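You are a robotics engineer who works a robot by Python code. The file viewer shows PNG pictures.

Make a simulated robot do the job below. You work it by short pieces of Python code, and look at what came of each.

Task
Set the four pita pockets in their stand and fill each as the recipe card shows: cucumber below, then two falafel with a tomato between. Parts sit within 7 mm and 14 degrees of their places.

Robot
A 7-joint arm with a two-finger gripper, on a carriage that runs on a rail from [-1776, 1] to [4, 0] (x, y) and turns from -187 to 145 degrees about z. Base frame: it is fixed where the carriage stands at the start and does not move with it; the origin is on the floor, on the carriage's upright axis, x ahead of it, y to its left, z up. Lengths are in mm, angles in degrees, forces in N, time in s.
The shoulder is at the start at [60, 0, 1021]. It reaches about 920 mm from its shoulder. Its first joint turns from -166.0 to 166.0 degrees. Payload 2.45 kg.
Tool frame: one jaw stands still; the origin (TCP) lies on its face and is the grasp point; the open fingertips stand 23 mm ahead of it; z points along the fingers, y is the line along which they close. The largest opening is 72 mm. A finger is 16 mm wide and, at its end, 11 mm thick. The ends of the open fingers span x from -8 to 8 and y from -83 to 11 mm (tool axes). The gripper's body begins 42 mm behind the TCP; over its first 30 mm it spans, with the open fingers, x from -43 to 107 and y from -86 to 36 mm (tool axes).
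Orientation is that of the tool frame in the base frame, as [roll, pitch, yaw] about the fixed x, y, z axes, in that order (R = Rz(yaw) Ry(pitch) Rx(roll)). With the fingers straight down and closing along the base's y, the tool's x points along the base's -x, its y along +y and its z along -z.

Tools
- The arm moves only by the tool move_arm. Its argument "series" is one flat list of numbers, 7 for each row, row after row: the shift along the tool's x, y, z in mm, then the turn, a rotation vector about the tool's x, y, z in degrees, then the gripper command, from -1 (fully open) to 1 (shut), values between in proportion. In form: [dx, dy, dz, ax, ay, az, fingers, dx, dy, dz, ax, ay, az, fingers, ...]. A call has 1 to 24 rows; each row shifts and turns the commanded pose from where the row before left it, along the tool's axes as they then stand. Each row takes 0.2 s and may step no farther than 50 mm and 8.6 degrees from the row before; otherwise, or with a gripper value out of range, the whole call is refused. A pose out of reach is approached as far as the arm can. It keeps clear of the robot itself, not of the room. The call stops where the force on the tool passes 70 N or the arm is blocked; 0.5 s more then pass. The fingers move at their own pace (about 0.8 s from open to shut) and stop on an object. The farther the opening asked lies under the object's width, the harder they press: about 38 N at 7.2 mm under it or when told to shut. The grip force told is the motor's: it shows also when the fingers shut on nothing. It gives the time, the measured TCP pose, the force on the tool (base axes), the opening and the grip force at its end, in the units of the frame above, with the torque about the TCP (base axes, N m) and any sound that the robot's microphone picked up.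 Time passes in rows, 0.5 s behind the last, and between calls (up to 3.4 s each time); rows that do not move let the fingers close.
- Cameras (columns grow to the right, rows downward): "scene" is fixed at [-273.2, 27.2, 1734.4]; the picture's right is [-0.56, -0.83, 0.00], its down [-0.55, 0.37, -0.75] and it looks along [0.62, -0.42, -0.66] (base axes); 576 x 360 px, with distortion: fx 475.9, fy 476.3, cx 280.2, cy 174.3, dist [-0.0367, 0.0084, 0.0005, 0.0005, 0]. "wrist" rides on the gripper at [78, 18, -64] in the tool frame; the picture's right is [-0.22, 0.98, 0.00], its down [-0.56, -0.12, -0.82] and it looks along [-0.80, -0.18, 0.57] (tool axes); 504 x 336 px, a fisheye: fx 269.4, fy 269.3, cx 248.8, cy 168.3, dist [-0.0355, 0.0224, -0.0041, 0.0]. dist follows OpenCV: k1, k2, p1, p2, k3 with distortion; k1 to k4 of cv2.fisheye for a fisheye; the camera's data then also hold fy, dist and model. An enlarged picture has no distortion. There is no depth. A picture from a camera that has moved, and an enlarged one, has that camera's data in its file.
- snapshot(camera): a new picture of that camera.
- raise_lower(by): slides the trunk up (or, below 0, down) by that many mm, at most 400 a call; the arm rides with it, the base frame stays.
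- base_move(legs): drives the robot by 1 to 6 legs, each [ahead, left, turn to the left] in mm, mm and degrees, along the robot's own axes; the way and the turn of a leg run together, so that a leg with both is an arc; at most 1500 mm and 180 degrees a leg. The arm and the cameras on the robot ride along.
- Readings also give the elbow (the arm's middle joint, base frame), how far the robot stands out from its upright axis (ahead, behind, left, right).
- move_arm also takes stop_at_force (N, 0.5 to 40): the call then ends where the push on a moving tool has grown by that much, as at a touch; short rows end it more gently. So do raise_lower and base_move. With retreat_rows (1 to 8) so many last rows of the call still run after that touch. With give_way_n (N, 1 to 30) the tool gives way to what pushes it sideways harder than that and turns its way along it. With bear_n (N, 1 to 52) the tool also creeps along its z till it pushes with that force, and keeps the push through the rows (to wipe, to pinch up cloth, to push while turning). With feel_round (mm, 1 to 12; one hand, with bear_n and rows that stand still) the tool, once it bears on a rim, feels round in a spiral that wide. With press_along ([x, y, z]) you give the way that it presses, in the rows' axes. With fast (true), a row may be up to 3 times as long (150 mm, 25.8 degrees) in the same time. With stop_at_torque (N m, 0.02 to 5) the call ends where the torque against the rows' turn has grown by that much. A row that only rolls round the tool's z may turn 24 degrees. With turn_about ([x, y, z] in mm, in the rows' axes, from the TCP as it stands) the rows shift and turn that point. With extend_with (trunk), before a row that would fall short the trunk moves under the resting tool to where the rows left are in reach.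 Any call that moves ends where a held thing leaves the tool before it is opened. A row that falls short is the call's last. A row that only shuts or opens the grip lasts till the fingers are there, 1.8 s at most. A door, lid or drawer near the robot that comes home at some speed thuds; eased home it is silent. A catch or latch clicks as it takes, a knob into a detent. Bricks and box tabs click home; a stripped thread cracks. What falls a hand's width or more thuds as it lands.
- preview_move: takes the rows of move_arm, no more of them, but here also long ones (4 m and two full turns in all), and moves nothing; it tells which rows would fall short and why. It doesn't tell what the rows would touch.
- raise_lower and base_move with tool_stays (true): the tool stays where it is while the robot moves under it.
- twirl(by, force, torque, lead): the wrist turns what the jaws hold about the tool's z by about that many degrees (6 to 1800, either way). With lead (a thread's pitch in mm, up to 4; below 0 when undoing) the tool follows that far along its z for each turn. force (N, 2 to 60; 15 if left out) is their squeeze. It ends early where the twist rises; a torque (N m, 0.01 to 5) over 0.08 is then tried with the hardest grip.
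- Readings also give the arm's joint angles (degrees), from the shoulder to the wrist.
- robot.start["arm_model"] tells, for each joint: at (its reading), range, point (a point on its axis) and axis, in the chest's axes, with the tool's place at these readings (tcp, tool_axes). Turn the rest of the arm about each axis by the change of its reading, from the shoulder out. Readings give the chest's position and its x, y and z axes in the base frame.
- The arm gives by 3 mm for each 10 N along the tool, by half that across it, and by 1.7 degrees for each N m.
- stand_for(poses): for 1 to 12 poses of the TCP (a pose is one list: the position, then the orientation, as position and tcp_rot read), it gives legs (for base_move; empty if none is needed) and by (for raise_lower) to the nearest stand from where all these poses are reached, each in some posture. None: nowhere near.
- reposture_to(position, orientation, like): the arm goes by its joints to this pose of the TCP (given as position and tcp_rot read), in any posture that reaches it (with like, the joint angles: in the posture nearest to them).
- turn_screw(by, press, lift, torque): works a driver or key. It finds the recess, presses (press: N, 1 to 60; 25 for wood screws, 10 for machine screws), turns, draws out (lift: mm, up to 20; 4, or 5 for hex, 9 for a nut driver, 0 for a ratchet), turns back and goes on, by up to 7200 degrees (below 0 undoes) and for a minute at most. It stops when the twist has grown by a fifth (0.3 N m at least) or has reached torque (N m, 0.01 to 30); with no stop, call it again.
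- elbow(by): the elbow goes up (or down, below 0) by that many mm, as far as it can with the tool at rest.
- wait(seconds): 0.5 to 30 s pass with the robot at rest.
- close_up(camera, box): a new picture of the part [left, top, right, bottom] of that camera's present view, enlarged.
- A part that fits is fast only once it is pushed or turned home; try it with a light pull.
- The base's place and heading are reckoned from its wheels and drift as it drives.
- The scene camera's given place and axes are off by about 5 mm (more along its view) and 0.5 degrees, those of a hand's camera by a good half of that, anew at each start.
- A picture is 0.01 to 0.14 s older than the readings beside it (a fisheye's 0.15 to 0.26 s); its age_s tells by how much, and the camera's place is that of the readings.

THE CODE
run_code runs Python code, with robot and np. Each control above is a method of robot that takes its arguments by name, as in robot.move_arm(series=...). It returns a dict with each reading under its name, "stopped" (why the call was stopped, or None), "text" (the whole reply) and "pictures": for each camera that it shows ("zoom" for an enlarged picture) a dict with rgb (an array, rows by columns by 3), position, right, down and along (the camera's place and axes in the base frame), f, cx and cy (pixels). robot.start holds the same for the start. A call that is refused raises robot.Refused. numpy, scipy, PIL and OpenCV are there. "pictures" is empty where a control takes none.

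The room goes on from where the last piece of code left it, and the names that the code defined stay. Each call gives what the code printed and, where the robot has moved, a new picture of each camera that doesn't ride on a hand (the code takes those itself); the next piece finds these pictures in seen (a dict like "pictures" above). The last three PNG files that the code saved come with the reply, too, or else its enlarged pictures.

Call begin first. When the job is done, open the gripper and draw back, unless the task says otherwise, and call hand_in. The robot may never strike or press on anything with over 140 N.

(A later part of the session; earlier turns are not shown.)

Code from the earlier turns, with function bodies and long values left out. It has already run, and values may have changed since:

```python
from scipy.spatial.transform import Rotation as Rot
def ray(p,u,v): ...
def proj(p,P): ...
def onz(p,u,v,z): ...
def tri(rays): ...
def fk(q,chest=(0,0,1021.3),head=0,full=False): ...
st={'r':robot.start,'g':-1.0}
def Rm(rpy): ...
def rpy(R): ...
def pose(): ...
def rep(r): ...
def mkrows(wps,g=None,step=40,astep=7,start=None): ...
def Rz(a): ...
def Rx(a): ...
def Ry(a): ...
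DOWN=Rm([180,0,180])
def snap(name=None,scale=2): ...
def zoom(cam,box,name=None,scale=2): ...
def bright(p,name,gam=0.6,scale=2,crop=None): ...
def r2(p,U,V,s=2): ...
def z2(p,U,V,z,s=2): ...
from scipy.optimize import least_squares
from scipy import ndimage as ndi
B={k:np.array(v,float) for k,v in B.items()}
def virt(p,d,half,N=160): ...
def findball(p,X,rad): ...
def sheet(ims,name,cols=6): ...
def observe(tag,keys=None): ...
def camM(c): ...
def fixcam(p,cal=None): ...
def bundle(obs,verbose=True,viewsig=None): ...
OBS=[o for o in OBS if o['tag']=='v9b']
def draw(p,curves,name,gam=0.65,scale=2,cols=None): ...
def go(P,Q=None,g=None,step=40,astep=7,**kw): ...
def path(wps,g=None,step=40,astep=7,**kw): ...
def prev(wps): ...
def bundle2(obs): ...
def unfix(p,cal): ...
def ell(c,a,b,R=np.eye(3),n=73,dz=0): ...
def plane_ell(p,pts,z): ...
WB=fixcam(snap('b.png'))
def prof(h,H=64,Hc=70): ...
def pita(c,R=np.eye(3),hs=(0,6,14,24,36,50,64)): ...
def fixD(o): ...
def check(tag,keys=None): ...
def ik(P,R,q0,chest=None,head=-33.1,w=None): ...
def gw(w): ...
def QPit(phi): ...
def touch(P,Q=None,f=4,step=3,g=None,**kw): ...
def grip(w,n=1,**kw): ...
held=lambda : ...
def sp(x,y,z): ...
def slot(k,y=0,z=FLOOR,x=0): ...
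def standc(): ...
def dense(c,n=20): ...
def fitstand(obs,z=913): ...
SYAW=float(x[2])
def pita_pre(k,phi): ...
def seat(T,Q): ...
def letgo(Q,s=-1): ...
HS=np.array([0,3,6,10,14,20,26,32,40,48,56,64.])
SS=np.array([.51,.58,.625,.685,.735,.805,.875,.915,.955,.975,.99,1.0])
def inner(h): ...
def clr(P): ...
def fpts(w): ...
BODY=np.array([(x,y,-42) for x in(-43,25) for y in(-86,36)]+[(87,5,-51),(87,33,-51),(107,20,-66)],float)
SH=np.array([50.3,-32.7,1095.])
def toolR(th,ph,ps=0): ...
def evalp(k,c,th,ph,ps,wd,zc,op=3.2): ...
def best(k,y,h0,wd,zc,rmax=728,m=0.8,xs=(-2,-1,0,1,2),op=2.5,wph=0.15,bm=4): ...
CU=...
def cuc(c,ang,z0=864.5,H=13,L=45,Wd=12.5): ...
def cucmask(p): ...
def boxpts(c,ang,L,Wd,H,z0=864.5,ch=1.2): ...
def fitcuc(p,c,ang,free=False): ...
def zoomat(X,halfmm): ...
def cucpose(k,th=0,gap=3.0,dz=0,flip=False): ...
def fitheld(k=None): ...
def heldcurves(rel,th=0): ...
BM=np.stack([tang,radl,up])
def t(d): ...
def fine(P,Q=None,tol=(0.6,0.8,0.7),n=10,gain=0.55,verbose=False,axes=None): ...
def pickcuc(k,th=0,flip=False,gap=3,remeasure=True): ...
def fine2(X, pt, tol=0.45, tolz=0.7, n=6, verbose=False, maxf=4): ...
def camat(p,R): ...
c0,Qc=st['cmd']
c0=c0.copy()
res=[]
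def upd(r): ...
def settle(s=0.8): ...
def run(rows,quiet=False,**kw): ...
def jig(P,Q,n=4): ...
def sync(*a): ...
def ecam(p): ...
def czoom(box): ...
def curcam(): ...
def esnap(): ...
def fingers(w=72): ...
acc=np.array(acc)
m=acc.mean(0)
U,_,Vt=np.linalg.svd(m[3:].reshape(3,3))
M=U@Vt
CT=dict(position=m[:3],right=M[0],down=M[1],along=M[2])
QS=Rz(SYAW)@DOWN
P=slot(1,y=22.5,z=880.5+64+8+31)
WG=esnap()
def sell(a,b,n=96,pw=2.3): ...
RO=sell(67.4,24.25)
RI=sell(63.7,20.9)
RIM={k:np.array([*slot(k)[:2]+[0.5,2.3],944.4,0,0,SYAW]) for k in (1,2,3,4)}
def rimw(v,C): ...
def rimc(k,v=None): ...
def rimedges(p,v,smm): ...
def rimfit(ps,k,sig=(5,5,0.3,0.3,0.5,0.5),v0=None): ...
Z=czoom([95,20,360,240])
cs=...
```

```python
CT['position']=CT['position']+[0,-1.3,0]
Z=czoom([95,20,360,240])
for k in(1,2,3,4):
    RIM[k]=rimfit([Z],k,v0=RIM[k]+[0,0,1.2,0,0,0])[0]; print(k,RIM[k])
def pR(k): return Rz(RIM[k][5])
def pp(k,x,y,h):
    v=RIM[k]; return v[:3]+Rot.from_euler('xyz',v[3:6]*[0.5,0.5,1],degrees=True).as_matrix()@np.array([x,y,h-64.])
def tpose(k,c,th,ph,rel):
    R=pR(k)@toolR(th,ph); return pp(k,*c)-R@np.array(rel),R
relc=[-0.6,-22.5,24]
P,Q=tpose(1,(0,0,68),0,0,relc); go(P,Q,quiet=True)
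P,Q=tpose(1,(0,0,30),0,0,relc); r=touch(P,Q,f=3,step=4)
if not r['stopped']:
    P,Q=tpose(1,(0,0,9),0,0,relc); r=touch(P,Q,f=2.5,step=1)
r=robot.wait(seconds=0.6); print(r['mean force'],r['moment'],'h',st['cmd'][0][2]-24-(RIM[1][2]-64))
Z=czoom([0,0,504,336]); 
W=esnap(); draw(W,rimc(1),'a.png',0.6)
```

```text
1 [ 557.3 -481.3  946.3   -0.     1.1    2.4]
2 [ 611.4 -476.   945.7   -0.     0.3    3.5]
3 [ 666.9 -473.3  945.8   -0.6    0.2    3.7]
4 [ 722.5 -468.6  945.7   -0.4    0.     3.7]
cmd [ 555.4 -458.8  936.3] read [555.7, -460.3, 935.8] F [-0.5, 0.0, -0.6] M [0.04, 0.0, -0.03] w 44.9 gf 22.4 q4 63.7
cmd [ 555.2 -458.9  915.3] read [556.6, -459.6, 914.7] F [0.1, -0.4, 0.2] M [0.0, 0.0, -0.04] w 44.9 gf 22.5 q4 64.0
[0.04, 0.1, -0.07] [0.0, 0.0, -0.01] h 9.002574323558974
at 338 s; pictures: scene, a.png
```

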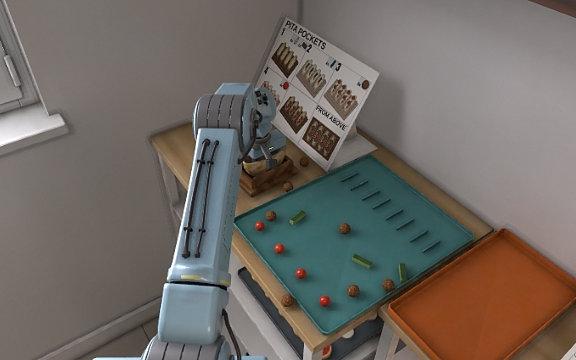

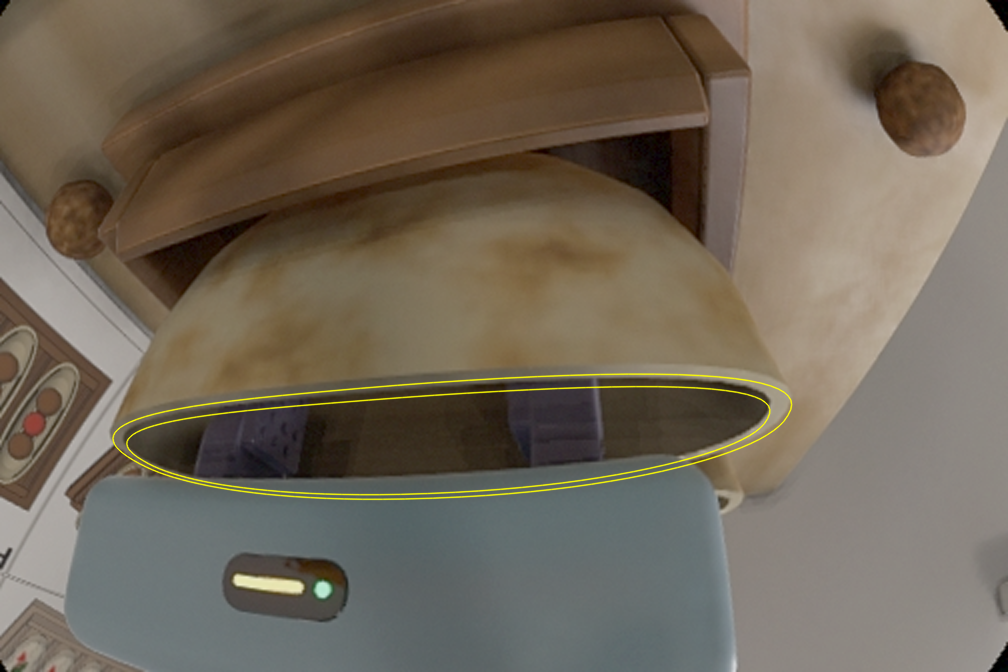

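```python
P,Q=tpose(1,(0,0,4),0,0,relc); r=touch(P,Q,f=2.5,step=0.7)
print('h',st['cmd'][0][2]-24-(RIM[1][2]-64))
c=st['cmd'][0].copy()
go(c+[0,0,1.0],Q,quiet=True)
r=grip(47.3,3)
go(c+Q@np.array([0,1.0,0])+[0,0,6],Q,step=2,quiet=True)
go(c+Q@np.array([0,1.0,0])+[0,0,75],Q,step=10); settle()
def lookpose(k,y=0,hgt=150,tilt=25):
    # camera straight above pita k, on the far (+x) side of the hand
    R=pR(k)@Rz(180)@Ry(tilt)@DOWN
    cam=pp(k,0,y,64+hgt)
    return cam-R@(CT['position']),R
def lookpose2(k,hgt=150,tilt=22,y=-10):
    # camera above the pita, hand on the robot's side
    R=pR(k)@Rx(-tilt)@Rz(90)@DOWN
    cam=pp(k,0,y,64+hgt)
    return cam-R@(CT['position']),R
for k in (1,2,3,4):
    P,Q=lookpose2(k,tilt=35); print(k,P,np.linalg.norm(P-181.6*Q[:,2]-SH))
P,Q=lookpose2(1,tilt=35); print(prev([(P,Q)]))
go(P,Q,g=-1); settle(); 
W=esnap(); draw(W,rimc(1),'a.png',0.6)
Z=zoomat(pp(1,0,0,30),75); bright(Z,'b.png',0.5)
```

```text
!! stopped in row 7: the force on the tool changed by as much as was asked; th
cmd [ 555.2 -458.9  913.6] read [554.6, -459.6, 913.6] F [0.1, -0.3, 0.0] M [-0.02, -0.02, -0.01] w 44.9 gf 22.5 q4 64.1
h 7.304714609842904
cmd [ 555.2 -458.9  914.6] read [555.6, -460.0, 914.8] F [-0.3, 1.2, 2.1] M [-0.1, 0.04, -0.03] w 50.0 gf 0.0 q4 64.1
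cmd [ 555.2 -457.9  988.6] read [556.3, -458.4, 989.5] F [0.2, -0.1, -0.2] M [-0.04, -0.02, 0.01] w 47.1 gf 0.1 q4 62.6
1 [ 575.2 -463.9  997.8] 617.0613500575357
2 [ 627.9 -458.4  997.3] 657.6636613436301
3 [ 683.2 -454.8  997.4] 704.2249129061686
4 [ 738.5 -450.4  997.3] 751.9439791296868
every row is in reach
cmd [ 575.2 -463.9  997.8] read [575.9, -465.7, 998.1] F [0.4, 0.4, -0.1] M [-0.01, 0.01, 0.0] w 72.2 gf 0.1 q4 78.2
at 349 s; pictures: scene, a.png, b.png
```

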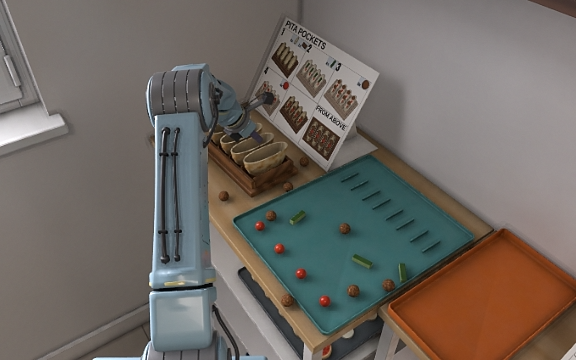

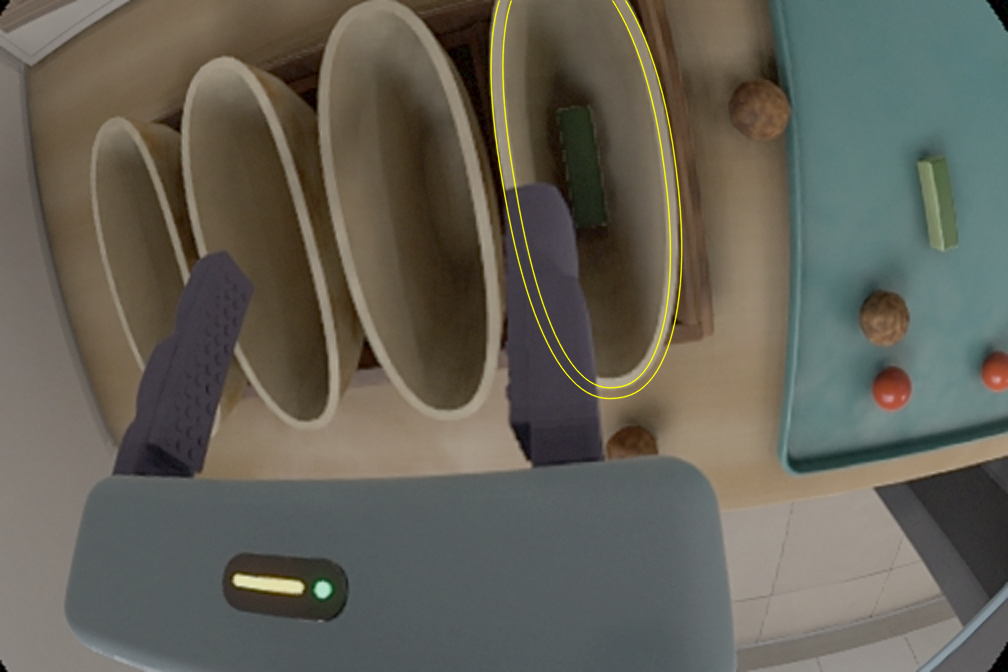

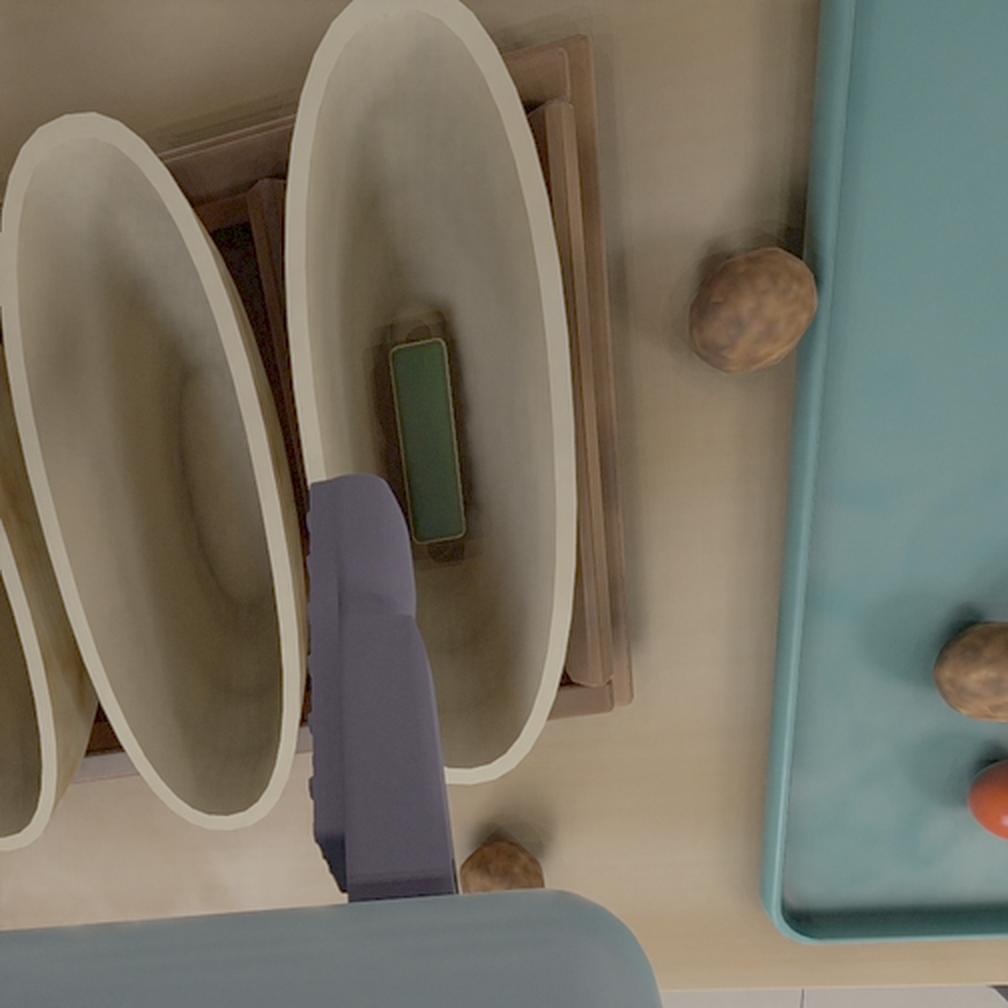

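```python
def rimrefit(p,k,tries=((0,0),(0,-2),(0,2),(2,0),(-2,0))):
    bst=None
    for d in tries:
        v,n,e=rimfit([p],k,v0=RIM[k]+[d[0],d[1],0,0,0,0],sig=(8,8,2,2,2,3))
        if bst is None or n/(e+0.1)>bst[1]/(bst[2]+0.1): bst=(v,n,e)
    return bst
def inpita(v,X): return (np.array(X)-v[:3])@Rot.from_euler('xyz',v[3:6],degrees=True).as_matrix()+[0,0,64]
for k in(1,2): print(k,rimrefit(Z,k))
v=rimrefit(Z,1)[0]
X=np.array([z2(Z,*uv,v[2]-64+15) for uv in [(389,346),(444,338),(467,537),(414,545)]]); print(inpita(v,X),inpita(v,X.mean(0)))
def pickcuc(k,th=0,flip=False,gap=3):
    P,Q=cucpose(k,th,gap,dz=20,flip=flip)
    go(P+[0,0,25],Q,g=gw(55),step=20,quiet=True); settle(0.5); jig(P,Q,3)
    Z=zoomat([*CU[k][0],871],50); x,e=fitcuc(Z,*CU[k]); print('stick',x,round(e,2),fitcuc(Z,*CU[k],True)[0]); assert e<2.5 and np.linalg.norm(x[:2]-CU[k][0])<6
    CU[k]=(x[:2],x[2])
    P,Q=cucpose(k,th,gap,flip=flip)
    go(P+[0,0,9],Q,step=8,quiet=True)
    r=touch(P,Q,f=4,step=2,quiet=True); assert not r['stopped']
    P2,_=cucpose(k,th,0.3,flip=flip)
    go(P2,Q,step=2,quiet=True)
    r=grip(41.0,3); p,R=st['cmd']
    rel=R.T@(np.array([*CU[k][0],870.6])-p); print('in hand',rel)
    go(st['cmd'][0]+[0,0,10],Q,step=4,quiet=True); go(st['cmd'][0]+[0,0,40],Q,step=15,quiet=True); settle()
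    return rel
def fitheld(): 
    p,R=st['cmd']; return zoomat(p+R@np.array([0,-22.5,24]),45)
def heldcurves(rel,th=0):
    p,R=st['cmd']; c=p+R@np.array([rel[0],-22.5,rel[2]]); Rc=R@(Ry(-th)@DOWN).T
    return [np.array([(6.5*b,22.5*a,z) for a,b in[(1,1),(1,-1),(-1,-1),(-1,1),(1,1)]])@Rc.T+c for z in(-6,6)]
path([([500,-460,1030],Rx(-15)@Rz(60)@DOWN),([390,-440,1000],Rz(13)@DOWN)],quiet=True); settle(0.5)
rel=pickcuc(2)
Z=fitheld(); draw(Z,heldcurves(rel)+fingers(44.9),'a.png',0.55)
```

```text
1 (array([ 557.6, -484.5,  945.1,    1.5,    1.2,    2. ]), 136, 0.17734728279550457)
2 (array([ 610.7, -476.4,  945.5,    0.5,    2.9,    2.8]), 174, 0.10340288573441882)
[[  7.3 -21.7  15.7]
 [ -5.1 -21.2  15.4]
 [ -6.1  24.1  14.2]
 [  6.9  24.2  14.5]] [ 0.8  1.4 15. ]
stick [ 376.  -459.5  103.2] 0.86 [ 376.1 -459.5  103.5   45.6   13.6   12.1]
cmd [ 370.7 -437.2  894.2] read [371.8, -437.3, 895.1] F [0.7, 0.2, 0.8] M [0.0, -0.04, 0.04] w 44.4 gf 18.2 q4 103.4
in hand [  0.  -22.9  23.6]
at 366 s; pictures: scene, a.png
```

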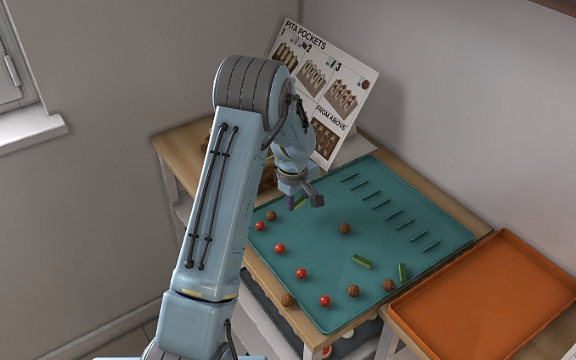

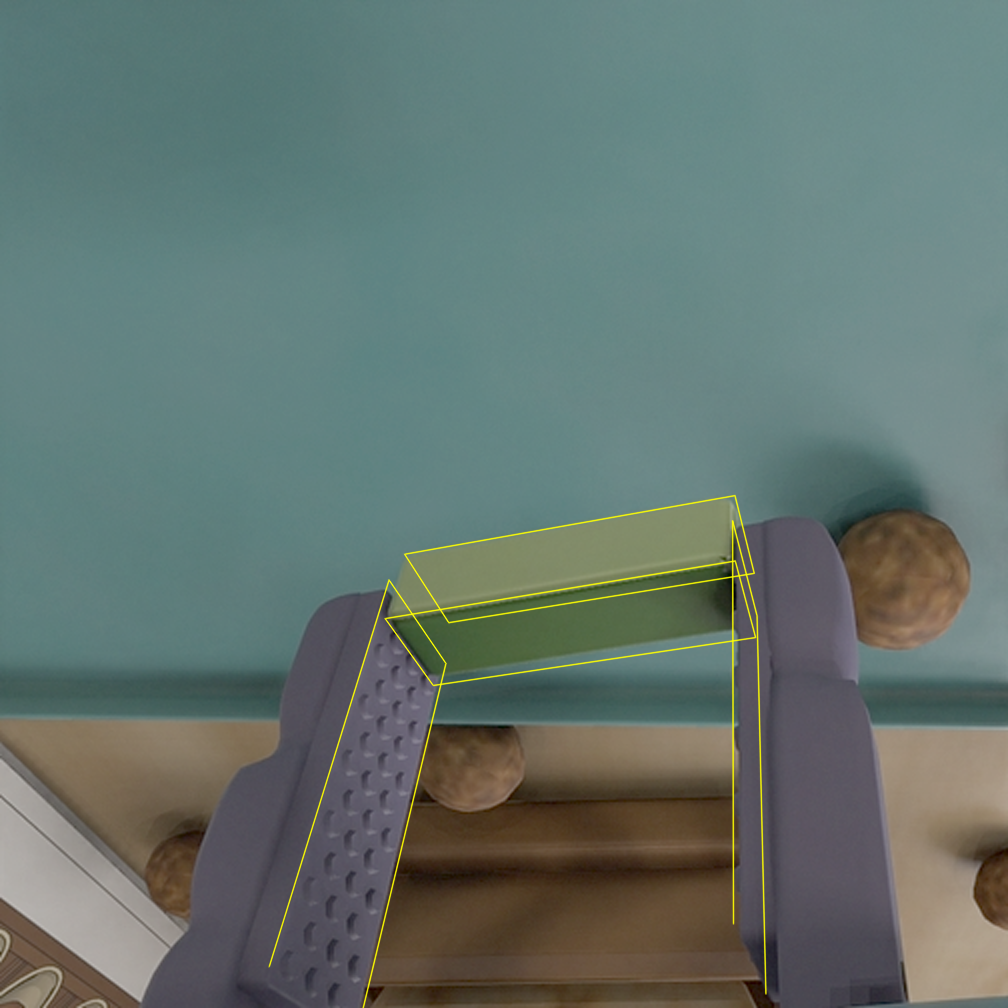

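```python
def hover(k,c,th,ph,rel,n=4,show=None):
    P,Q=tpose(k,c,th,ph,rel)
    jig(P,Q,n)
    Z=zoomat(pp(k,0,0,64),95); v,nn,e=rimrefit(Z,k); print('rim',k,v,nn,round(e,2),'moved',v[:3]-RIM[k][:3])
    if show: draw(Z,rimc(k,v),show,0.6)
    assert nn>70 and e<0.35 and np.linalg.norm(v[:3]-RIM[k][:3])<6
    RIM[k]=v; return Z
def via(P,Q,z=1010):
    c,Rc=st['cmd']; P=np.array(P,float)
    wps=[([c[0],c[1],max(z,c[2])],Rc),([P[0],P[1],max(z,P[2])],Q),(P,Q)]
    t=prev(wps); assert 'every row' in t,t
    path(wps,step=30,quiet=True); settle(0.5)
def placecuc(k,th,ph,rel,h=12,dx=0,dy=0.3):
    P,Q=tpose(k,(dx,dy,82),th,ph,rel); via(P,Q)
    hover(k,(dx,dy,82),th,ph,rel,show='a.png')
    R=pR(k)@toolR(th,ph); Pf,Q=tpose(k,(dx,dy,h),th,ph,rel); ax=-Q[:,2]
    go(Pf+ax*(68-h)/ax[2],Q,step=10,quiet=True)
    r=touch(Pf+ax*15,Q,f=3,step=4,quiet=True)
    if not r['stopped']: r=touch(Pf,Q,f=2.5,step=1.5)
    return r,Pf,Q,ax
def release(w,Q,ax,back=1.0):
    c=st['cmd'][0].copy()
    r=grip(w,4)
    go(c+Q@np.array([0,back,0])+ax*6,Q,step=2,quiet=True)
    go(c+Q@np.array([0,back,0])+ax*75,Q,step=10,quiet=True); settle(0.5)
rel=[0.2,-22.5,23.8]
r,Pf,Q,ax=placecuc(2,0,0,rel)
if not r['stopped']: release(48.0,Q,ax)
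def look(k,tilt=35,name='b.png',hgt=160,dx=0):
    P,Q=lookpose2(k,tilt=tilt,hgt=hgt,y=-20); P=P+[dx,0,0]
    t=prev([(P,Q)]); assert 'every row' in t,t
    go(P,Q,g=-1,quiet=True); settle(0.5); jig(P,Q,2)
    Z=zoomat(pp(k,0,-5,45),80); bright(Z,name,0.5); return Z
Z=look(2)
```

```text
rim 2 [ 610.9 -477.8  945.5    0.3    1.4    2.7] 149 0.1 moved [-0.4 -1.8 -0.3]
cmd [ 609.4 -454.9  917.3] read [609.4, -456.7, 918.3] F [-0.7, 0.9, -0.4] M [-0.01, -0.05, 0.01] w 44.4 gf 18.5 q4 47.6
cmd [ 609.4 -454.9  917.3] read [609.5, -456.6, 918.0] F [-0.3, 0.3, 0.1] M [-0.06, 0.02, -0.01] w 48.0 gf 0.0 q4 47.7
at 392 s; pictures: scene, a.png, b.png
```

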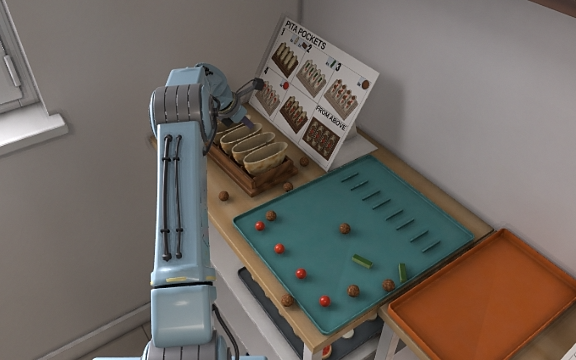

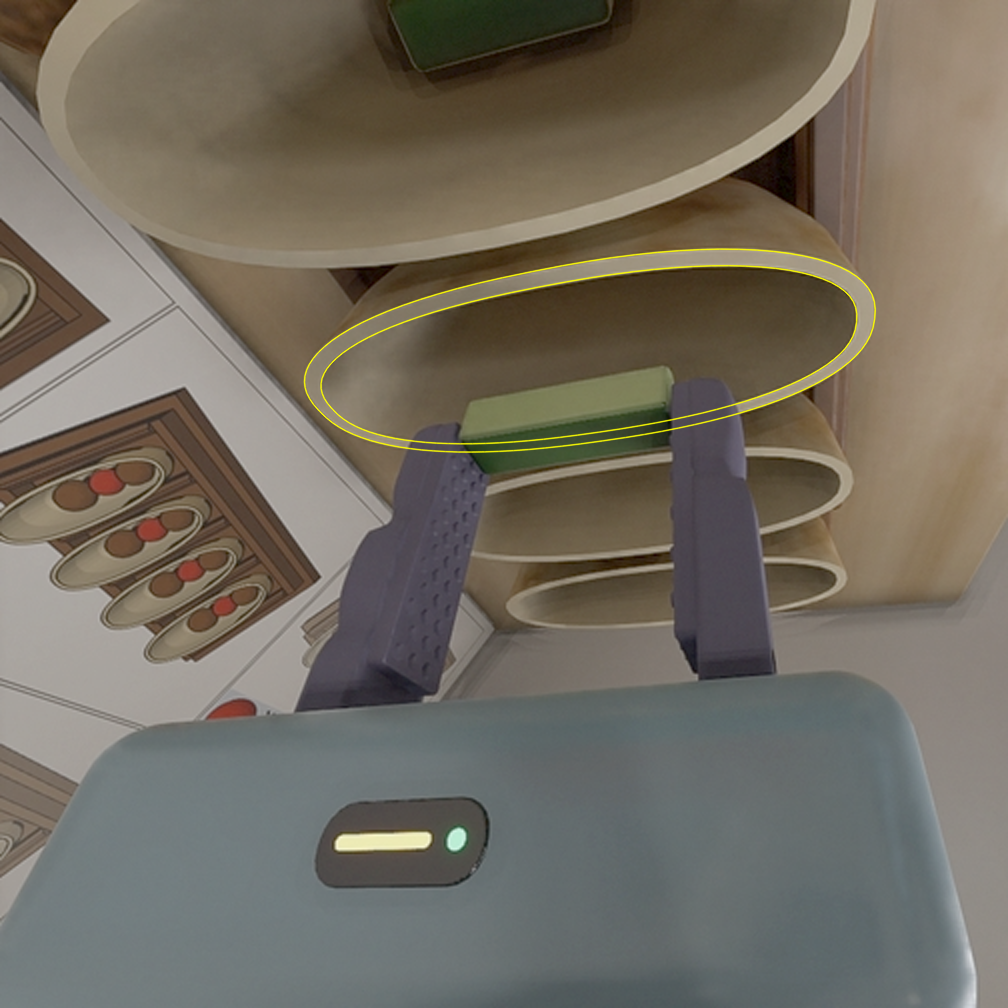

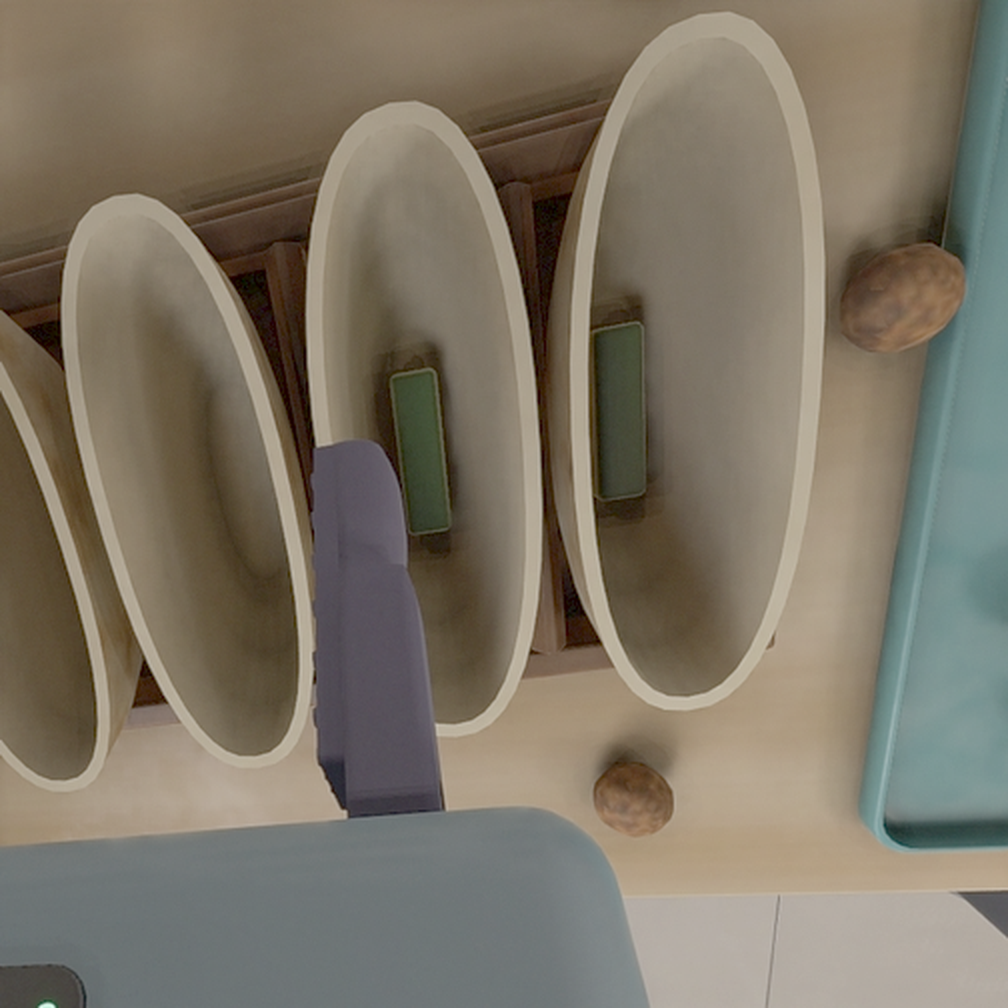

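```python
for k in(1,2,3): print(k,rimrefit(Z,k))
v=rimrefit(Z,2)[0]
X=np.array([z2(Z,*uv,v[2]-64+15) for uv in [(389,373),(437,367),(453,531),(409,535)]]); print(inpita(v,X.mean(0)))
v=rimrefit(Z,1)[0]
X=np.array([z2(Z,*uv,v[2]-64+15) for uv in [(591,328),(645,320),(646,496),(595,501)]]); print(inpita(v,X.mean(0)))
def fpts(w):
    pts=[]
    for z in np.linspace(23,-42,45):
        t=np.interp(z,[-42,5,23],[14,13,10.5]); xb=np.interp(z,[-42,0,23],[8,7,5])
        for s in(-1,1):
            pts+=[(s*xb,t,z),(s*8,0.6*t,z),(s*8,0,z),(s*8,-w,z),(s*8,-w-0.6*t,z),(s*xb,-w-t,z)]
    return np.array(pts)
def inner(h):
    s=np.interp(h,HS,SS);k=1-np.clip(h,0,64)/64
    return 68.7*s-4.2-3*k,24.4*s-3.1-0.3*k
print(st['r']['chest position'])
for k in (3,4):
    for nm,y,h0,wd,zc in [('cuc',0,9,45,24),('fal+',23,28.5,26.4,19),('fal-',-23,28.5,26.4,19),('tom',0,46,23,19)]:
        print(k,nm,np.round(best(k,y,h0,wd,zc,rmax=730,m=0.5,bm=3),1))
```

```text
1 (array([ 557.4, -483.7,  945.3,    0.2,   -2.8,    2.3]), 190, 0.1339785705550005)
2 (array([ 611.9, -480.3,  944.7,    1.8,    1.7,    2.2]), 146, 0.1402958989381027)
3 (array([ 666.2, -473.2,  945.5,   -0.4,    3.1,    4. ]), 181, 0.13042839358974959)
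[ 0.9  1.7 14.9]
[-1.7  1.8 15. ]
[1.1, -0.2, 1090.6]
3 cuc [  1.    0.5   5.    2.    0.  727.7]
3 fal+ [  0.1   0.    3.    0.    0.  729.6]
3 fal- [  1.2   0.    9.    6.    0.  729.2]
3 tom [  0.3   0.    9.    0.    0.  729.3]
4 cuc [ 26.7  23.   11.   16.    2.  729.4]
4 fal+ [ 16.1  14.5  20.    0.    2.  729.2]
4 fal- [ 15.3  11.6  16.   18.   -1.  729.7]
4 tom [  1.3   0.   22.    4.    0.  730. ]
at 392 s; pictures: none, as the robot has not moved
```

```python
for k in (1,2): RIM[k][:2]=rimrefit(Z,k)[0][:2]
P,Q=cucpose(3,7,3,dz=60)
path([([500,-460,1040],Rx(-15)@Rz(40)@DOWN),([300,-480,1020],Rz(-30)@DOWN),(P,Q)],quiet=True); settle(0.5)
rel=pickcuc(3,7)
Z=fitheld(); draw(Z,heldcurves(rel,7)+fingers(44.9),'c.png',0.55)
rel[1]=-22.5
r,Pf,Q,ax=placecuc(3,7,0,rel,h=13.5,dy=0.5)
if not r['stopped']: release(47.8,Q,ax,back=1.3)
Z=look(3)
```

```text
stick [ 182.7 -502.9   21.8] 1.5 [ 182.6 -502.9   22.2   46.2   13.1   12.6]
cmd [ 203.  -491.8  894. ] read [203.1, -492.6, 893.3] F [0.2, -0.3, -0.1] M [-0.03, -0.02, 0.0] w 44.7 gf 18.7 q4 114.8
in hand [  0.1 -22.9  23.6]
rim 3 [ 667.2 -475.7  945.9   -0.5    1.     3.9] 151 0.11 moved [ 0.3 -2.4  0.1]
cmd [ 662.4 -453.2  918.8] read [661.6, -452.8, 918.0] F [0.3, -0.1, -0.4] M [0.01, -0.03, 0.0] w 44.7 gf 18.5 q4 31.4
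cmd [ 662.4 -453.2  918.8] read [661.6, -452.9, 918.1] F [-0.4, -0.4, -0.2] M [0.01, -0.02, 0.01] w 48.1 gf 0.1 q4 31.4
at 440 s; pictures: scene, c.png, a.png, b.png
```

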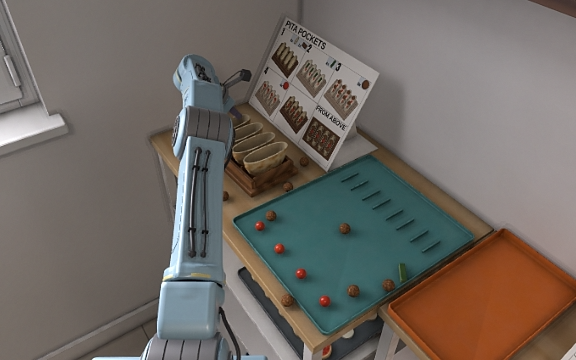

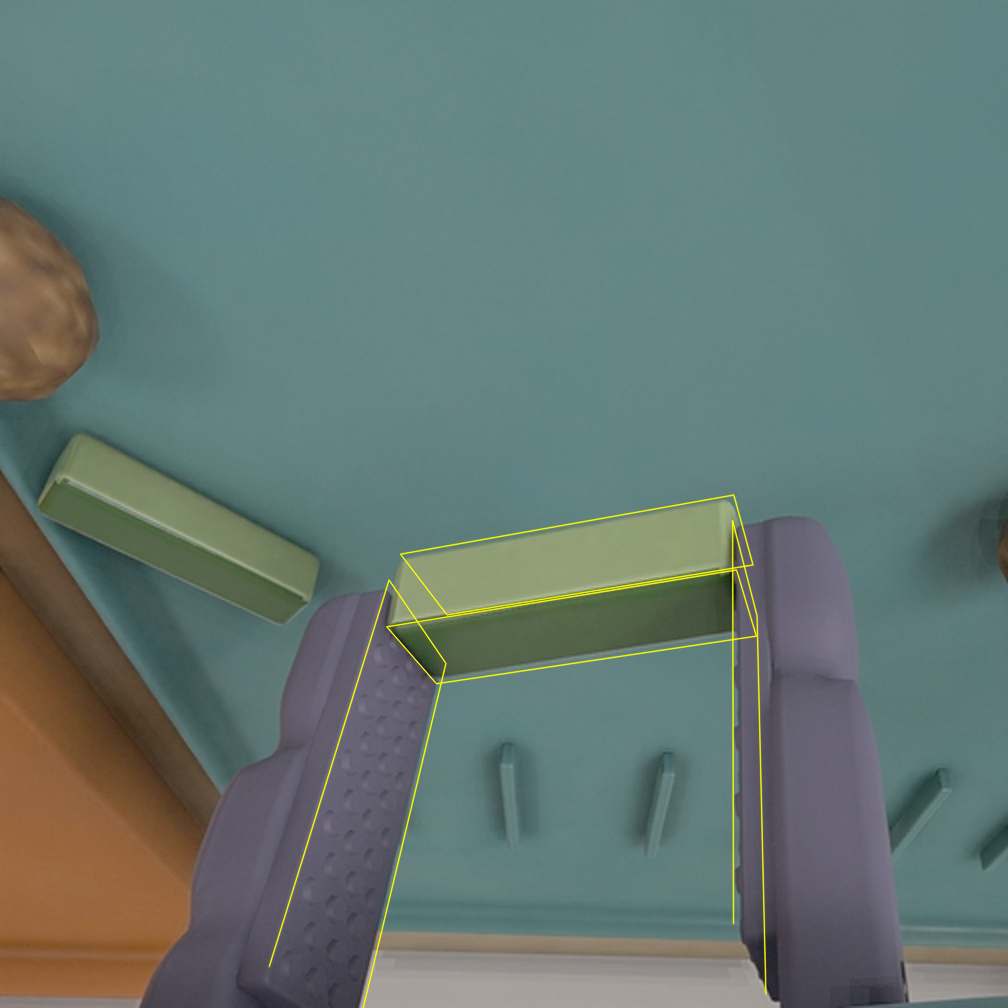

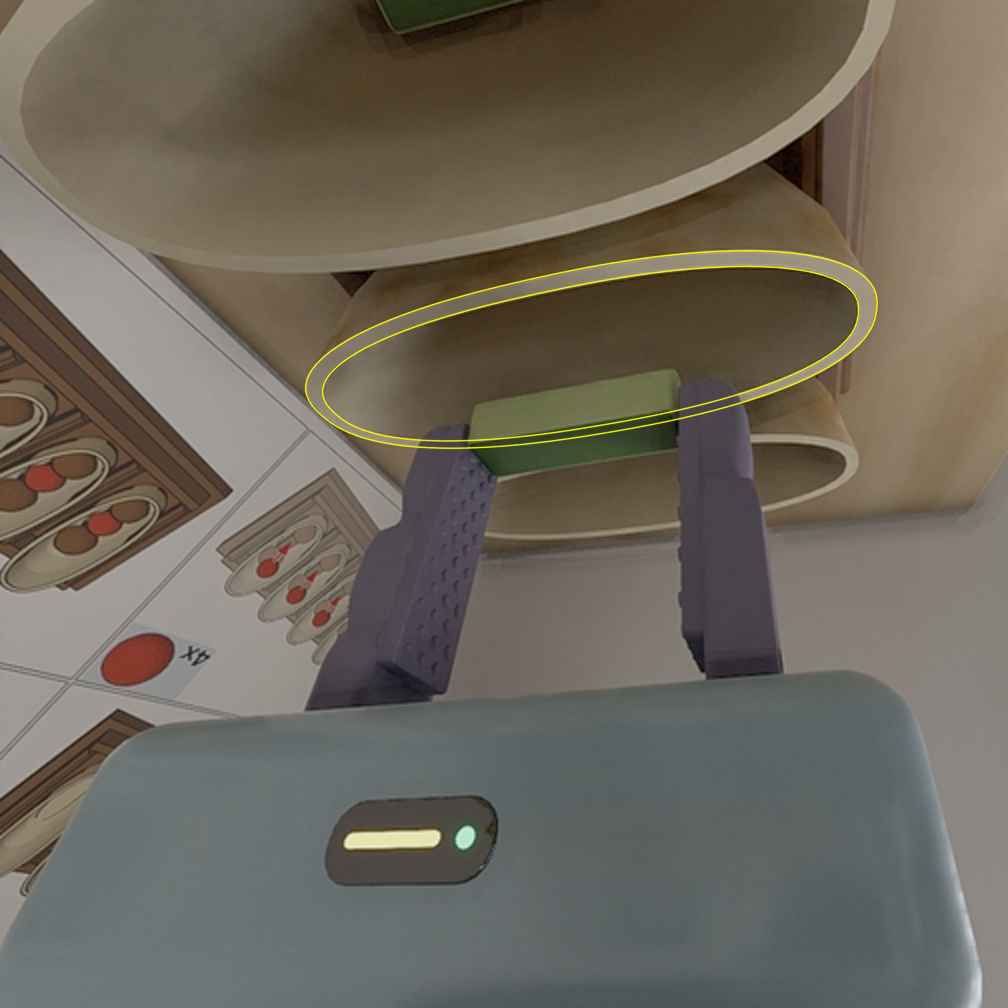

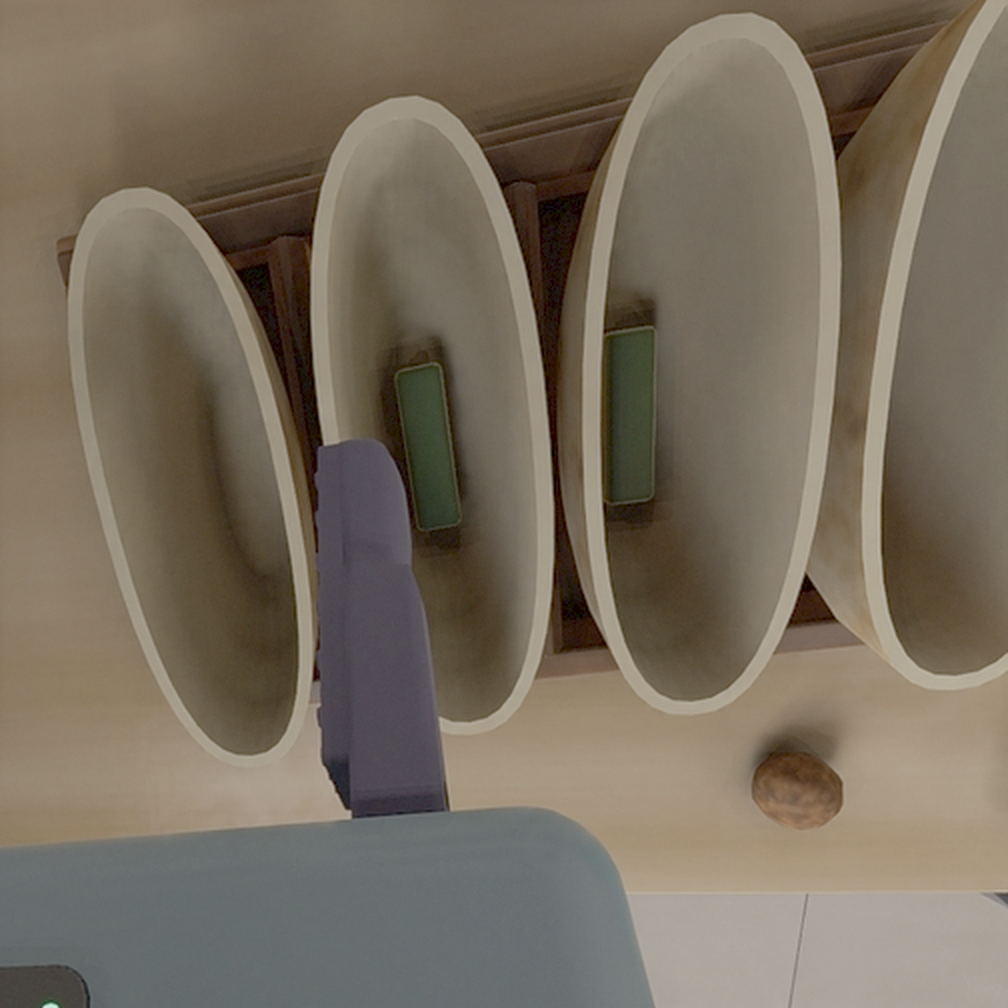

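```python
for k in(2,3,4): print(k,rimrefit(Z,k))
RIM[4][:2]=rimrefit(Z,4)[0][:2]; RIM[3][:2]=rimrefit(Z,3)[0][:2]
v=rimrefit(Z,3)[0]
X=np.array([z2(Z,*uv,v[2]-64+15) for uv in [(394,370),(441,362),(462,525),(417,531)]]); print(inpita(v,X.mean(0)))
def best2(k,y,h0,wd,zc,rmax=733.5,m=0.5,xs=(-1,0,1,2),ox=(0,),op=3.2,wph=0.15,bm=3,phs=range(-6,32,2)):
    out=None; F=fpts(wd+op); Rk=pR(k); o=pp(k,0,0,0)
    for th in range(0,28,1):
      for ph in phs:
        R=toolR(th,ph); FR=F@R.T; Rw=Rk@R; bz=(BODY@R.T)[:,2].min()
        for dx in xs:
          for o_ in ox:
            t0=np.array([dx,y,h0])-R@np.array([o_,-wd/2,zc])
            reach=np.linalg.norm(o+Rk@t0+[0,0,15]-181.6*Rw[:,2]-SH)
            if reach>rmax: continue
            base=0.03*th+wph*abs(ph)+0.5*abs(dx)+0.3*abs(o_)
            if out is not None and base>out[0]: continue
            for dh in np.arange(max(0,64+bm-bz-t0[2]),40,0.5):
                if out is not None and base+dh>out[0]: break
                if clr(FR+t0+[0,0,dh]).min()>=m: out=(base+dh,dh,th,ph,dx,o_,reach); break
    return out
for y in (0,2):
    print('cuc',y,np.round(best2(4,y,9,45,24,ox=(0,1.5,3)),1))
print('fal+',np.round(best2(4,23,28.5,26.4,19,ox=(0,1.5,3)),1))
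print('fal-',np.round(best2(4,-23,28.5,26.4,19,ox=(0,1.5,3)),1))
P,Q=cucpose(4,0,3,dz=70)
path([([500,-460,1040],Rx(-15)@Rz(60)@DOWN),([250,-500,1020],Rz(40)@DOWN),(P,Q)],quiet=True); settle(0.5); jig(P,Q,3)
Z=zoomat([*CU[4][0],871],70); x,e=fitcuc(Z,*CU[4]); print(x,e)
draw(Z,cuc(x[:2],x[2]),'a.png',0.55)
```

```text
2 (array([ 612. , -480.7,  946.2,    0.2,   -2.6,    2.3]), 190, 0.15822895353455332)
3 (array([ 666.6, -478.1,  945.4,    2.2,    1.3,    4.8]), 148, 0.1405312861724415)
4 (array([ 721.9, -469.7,  946.1,    0.1,    3.2,    3.9]), 185, 0.10334817547522311)
[ 1.   1.  14.9]
cuc 0 [ 18.3  14.8   9.   16.    0.    3.  732.9]
cuc 2 [ 17.7  13.9  10.   14.    1.    3.  733.4]
fal+ [  9.    6.5  15.    4.    2.    1.5 733.3]
fal- [ 11.2   7.9  15.   16.   -1.    0.  733.4]
[ 107.3 -554.   140.7] 2.4337702176480884
at 448 s; pictures: scene, a.png
```

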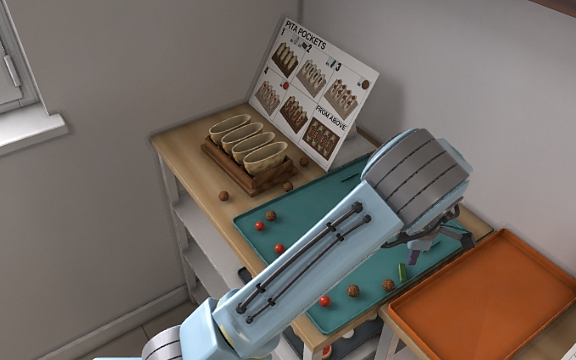

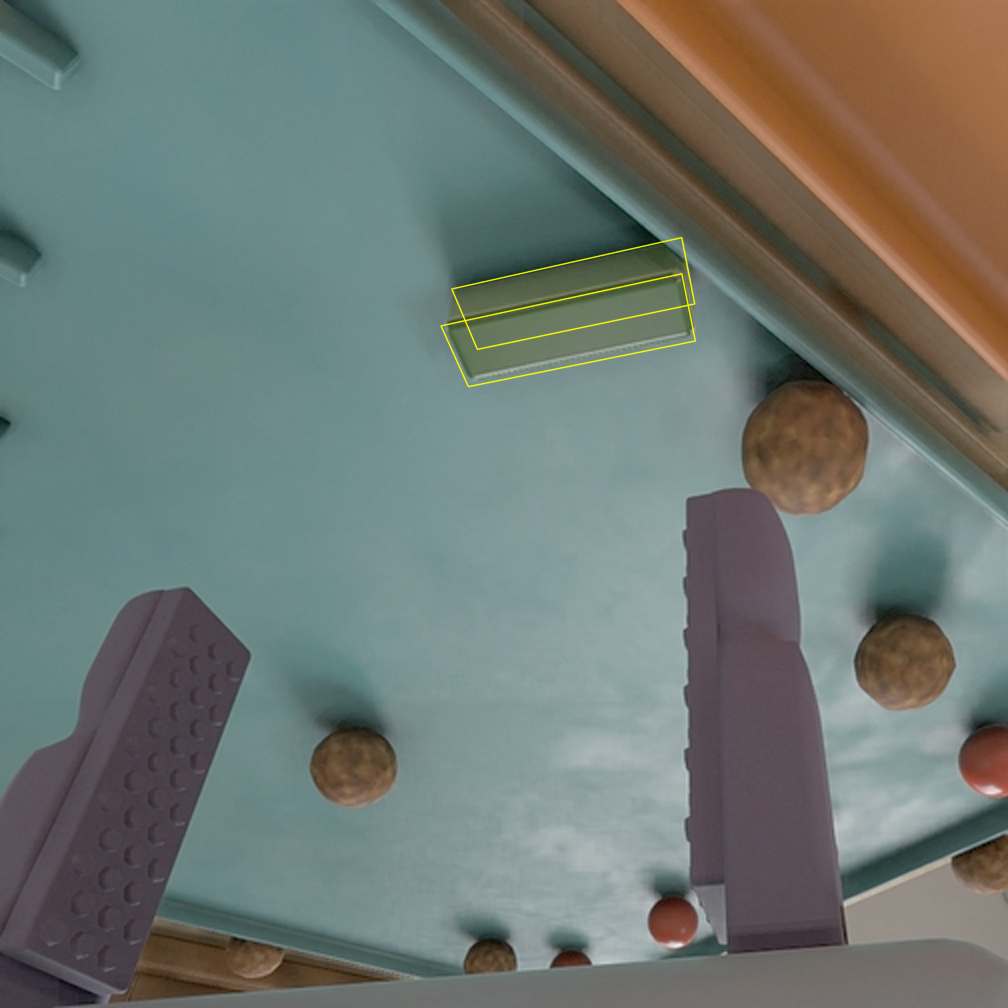

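```python
CU[4]=(x[:2],x[2])
c,ang=CU[4]; axd=np.array([np.cos(np.radians(ang)),np.sin(np.radians(ang)),0])
Q=Rz(ang-180)@DOWN; print(Q[:,1],Q[:,0])
tip=np.array([c[0],c[1],868.5])-axd*6
def wp(gap): return tip+Q[:,1]*(6.5+gap)-23*Q[:,2]
go(wp(3)+[0,0,45],Q,g=gw(20),quiet=True); settle(0.5); jig(wp(3)+[0,0,25],Q,3)
Z=zoomat([*c,871],50); draw(Z,cuc(c,ang)+fingers(20),'a.png',0.55)
```

```text
[0.6 0.8 0. ] [-0.8  0.6  0. ]
at 456 s; pictures: scene, a.png
```

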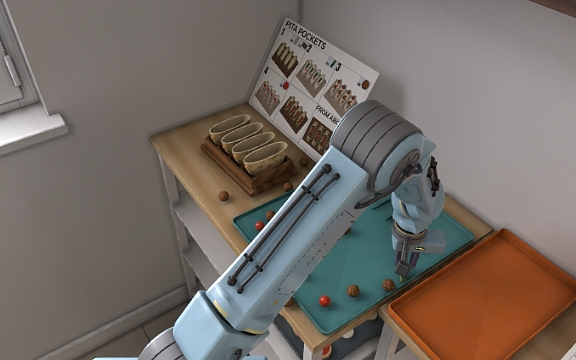

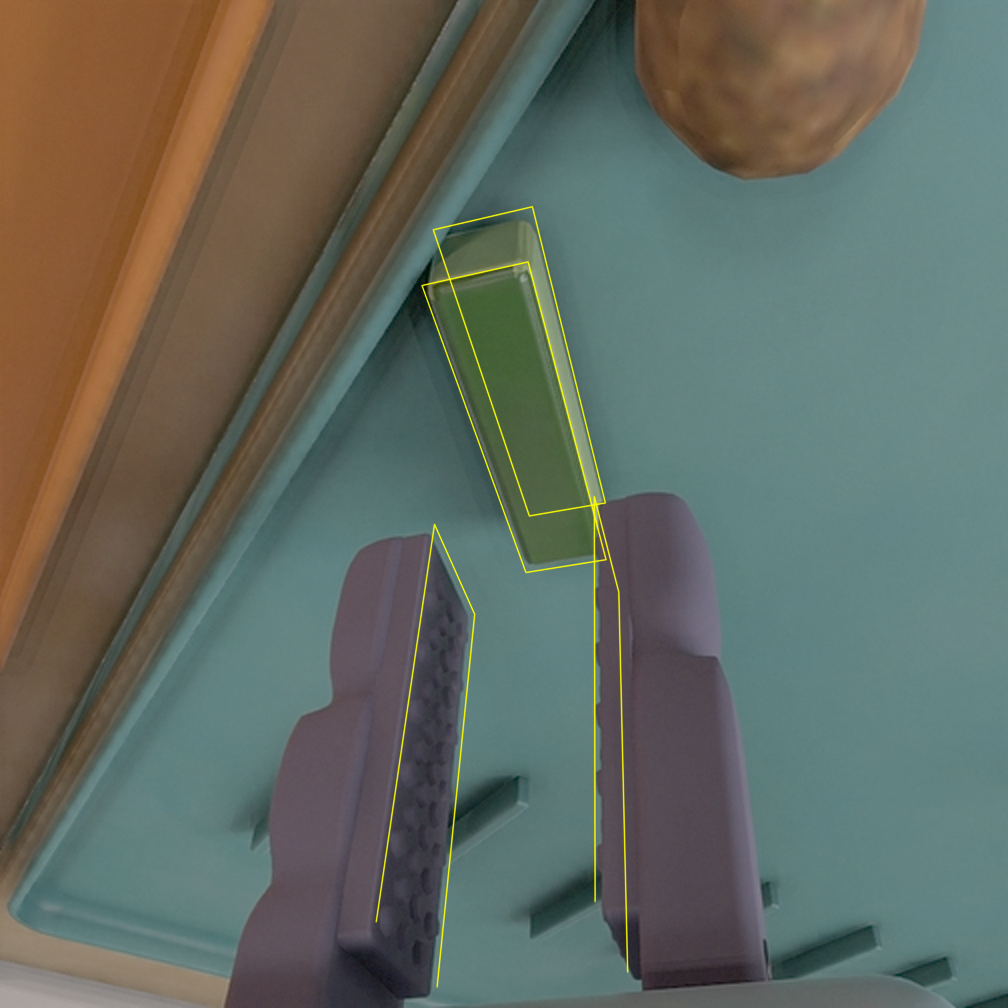

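```python
X,e=tri([r2(WB,92,161),ray(seen['scene'],505,228.5)]); print('orange corner',X,e)
assert X[2]<920
r=touch(wp(3),Q,f=4,step=3); assert not r['stopped']
go(wp(0.3),Q,step=2,quiet=True); grip(9.5,3)
go(wp(0.3)+[4,0,6],Q,step=3,quiet=True); go(wp(0.3)+[6,0,35],Q,step=15,quiet=True)
D=np.array([85,10,0.])
go(wp(0.3)+D+[0,0,35],Q,step=20,quiet=True); go(wp(0.3)+D+[0,0,6],Q,step=10,quiet=True)
r=touch(wp(0.3)+D+[0,0,-0.5],Q,f=2.5,step=1)
grip(20,3); go(wp(2.5)+D+[0,0,2],Q,step=2,quiet=True); go(wp(2.5)+D+[0,0,50],Q,step=15,quiet=True); settle(0.5)
CU[4]=(c+D[:2],ang)
P,Q=cucpose(4,10,3,dz=45); go(P,Q,g=gw(55),quiet=True); settle(0.5)
Z=zoomat([*CU[4][0],871],60); x,e=fitcuc(Z,*CU[4]); print(x,e); draw(Z,cuc(x[:2],x[2]),'a.png',0.55)
```

```text
orange corner [  88.4 -938.2  800.1] [2.4, 2.4]
cmd [ 117.9 -550.4  891.5] read [118.7, -551.5, 891.7] F [0.0, -0.9, -0.5] M [-0.02, -0.02, 0.06] w 19.9 gf 0.0 q4 101.9
cmd [ 116.2 -552.5  891.5] read [116.1, -553.1, 892.7] F [0.7, -0.4, -0.6] M [0.0, 0.0, -0.01] w 12.2 gf 12.9 q4 101.7
cmd [ 201.2 -542.5  891. ] read [199.9, -544.2, 891.3] F [-0.1, 1.0, 0.8] M [0.03, 0.03, 0.03] w 12.2 gf 12.2 q4 99.9
cmd [ 201.2 -542.5  891. ] read [199.9, -544.2, 891.3] F [0.3, -0.4, -1.1] M [-0.02, 0.01, 0.0] w 20.3 gf 0.1 q4 99.9
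[ 192.8 -543.8  141.4] 0.6642986391464833
at 473 s; pictures: scene, a.png
```

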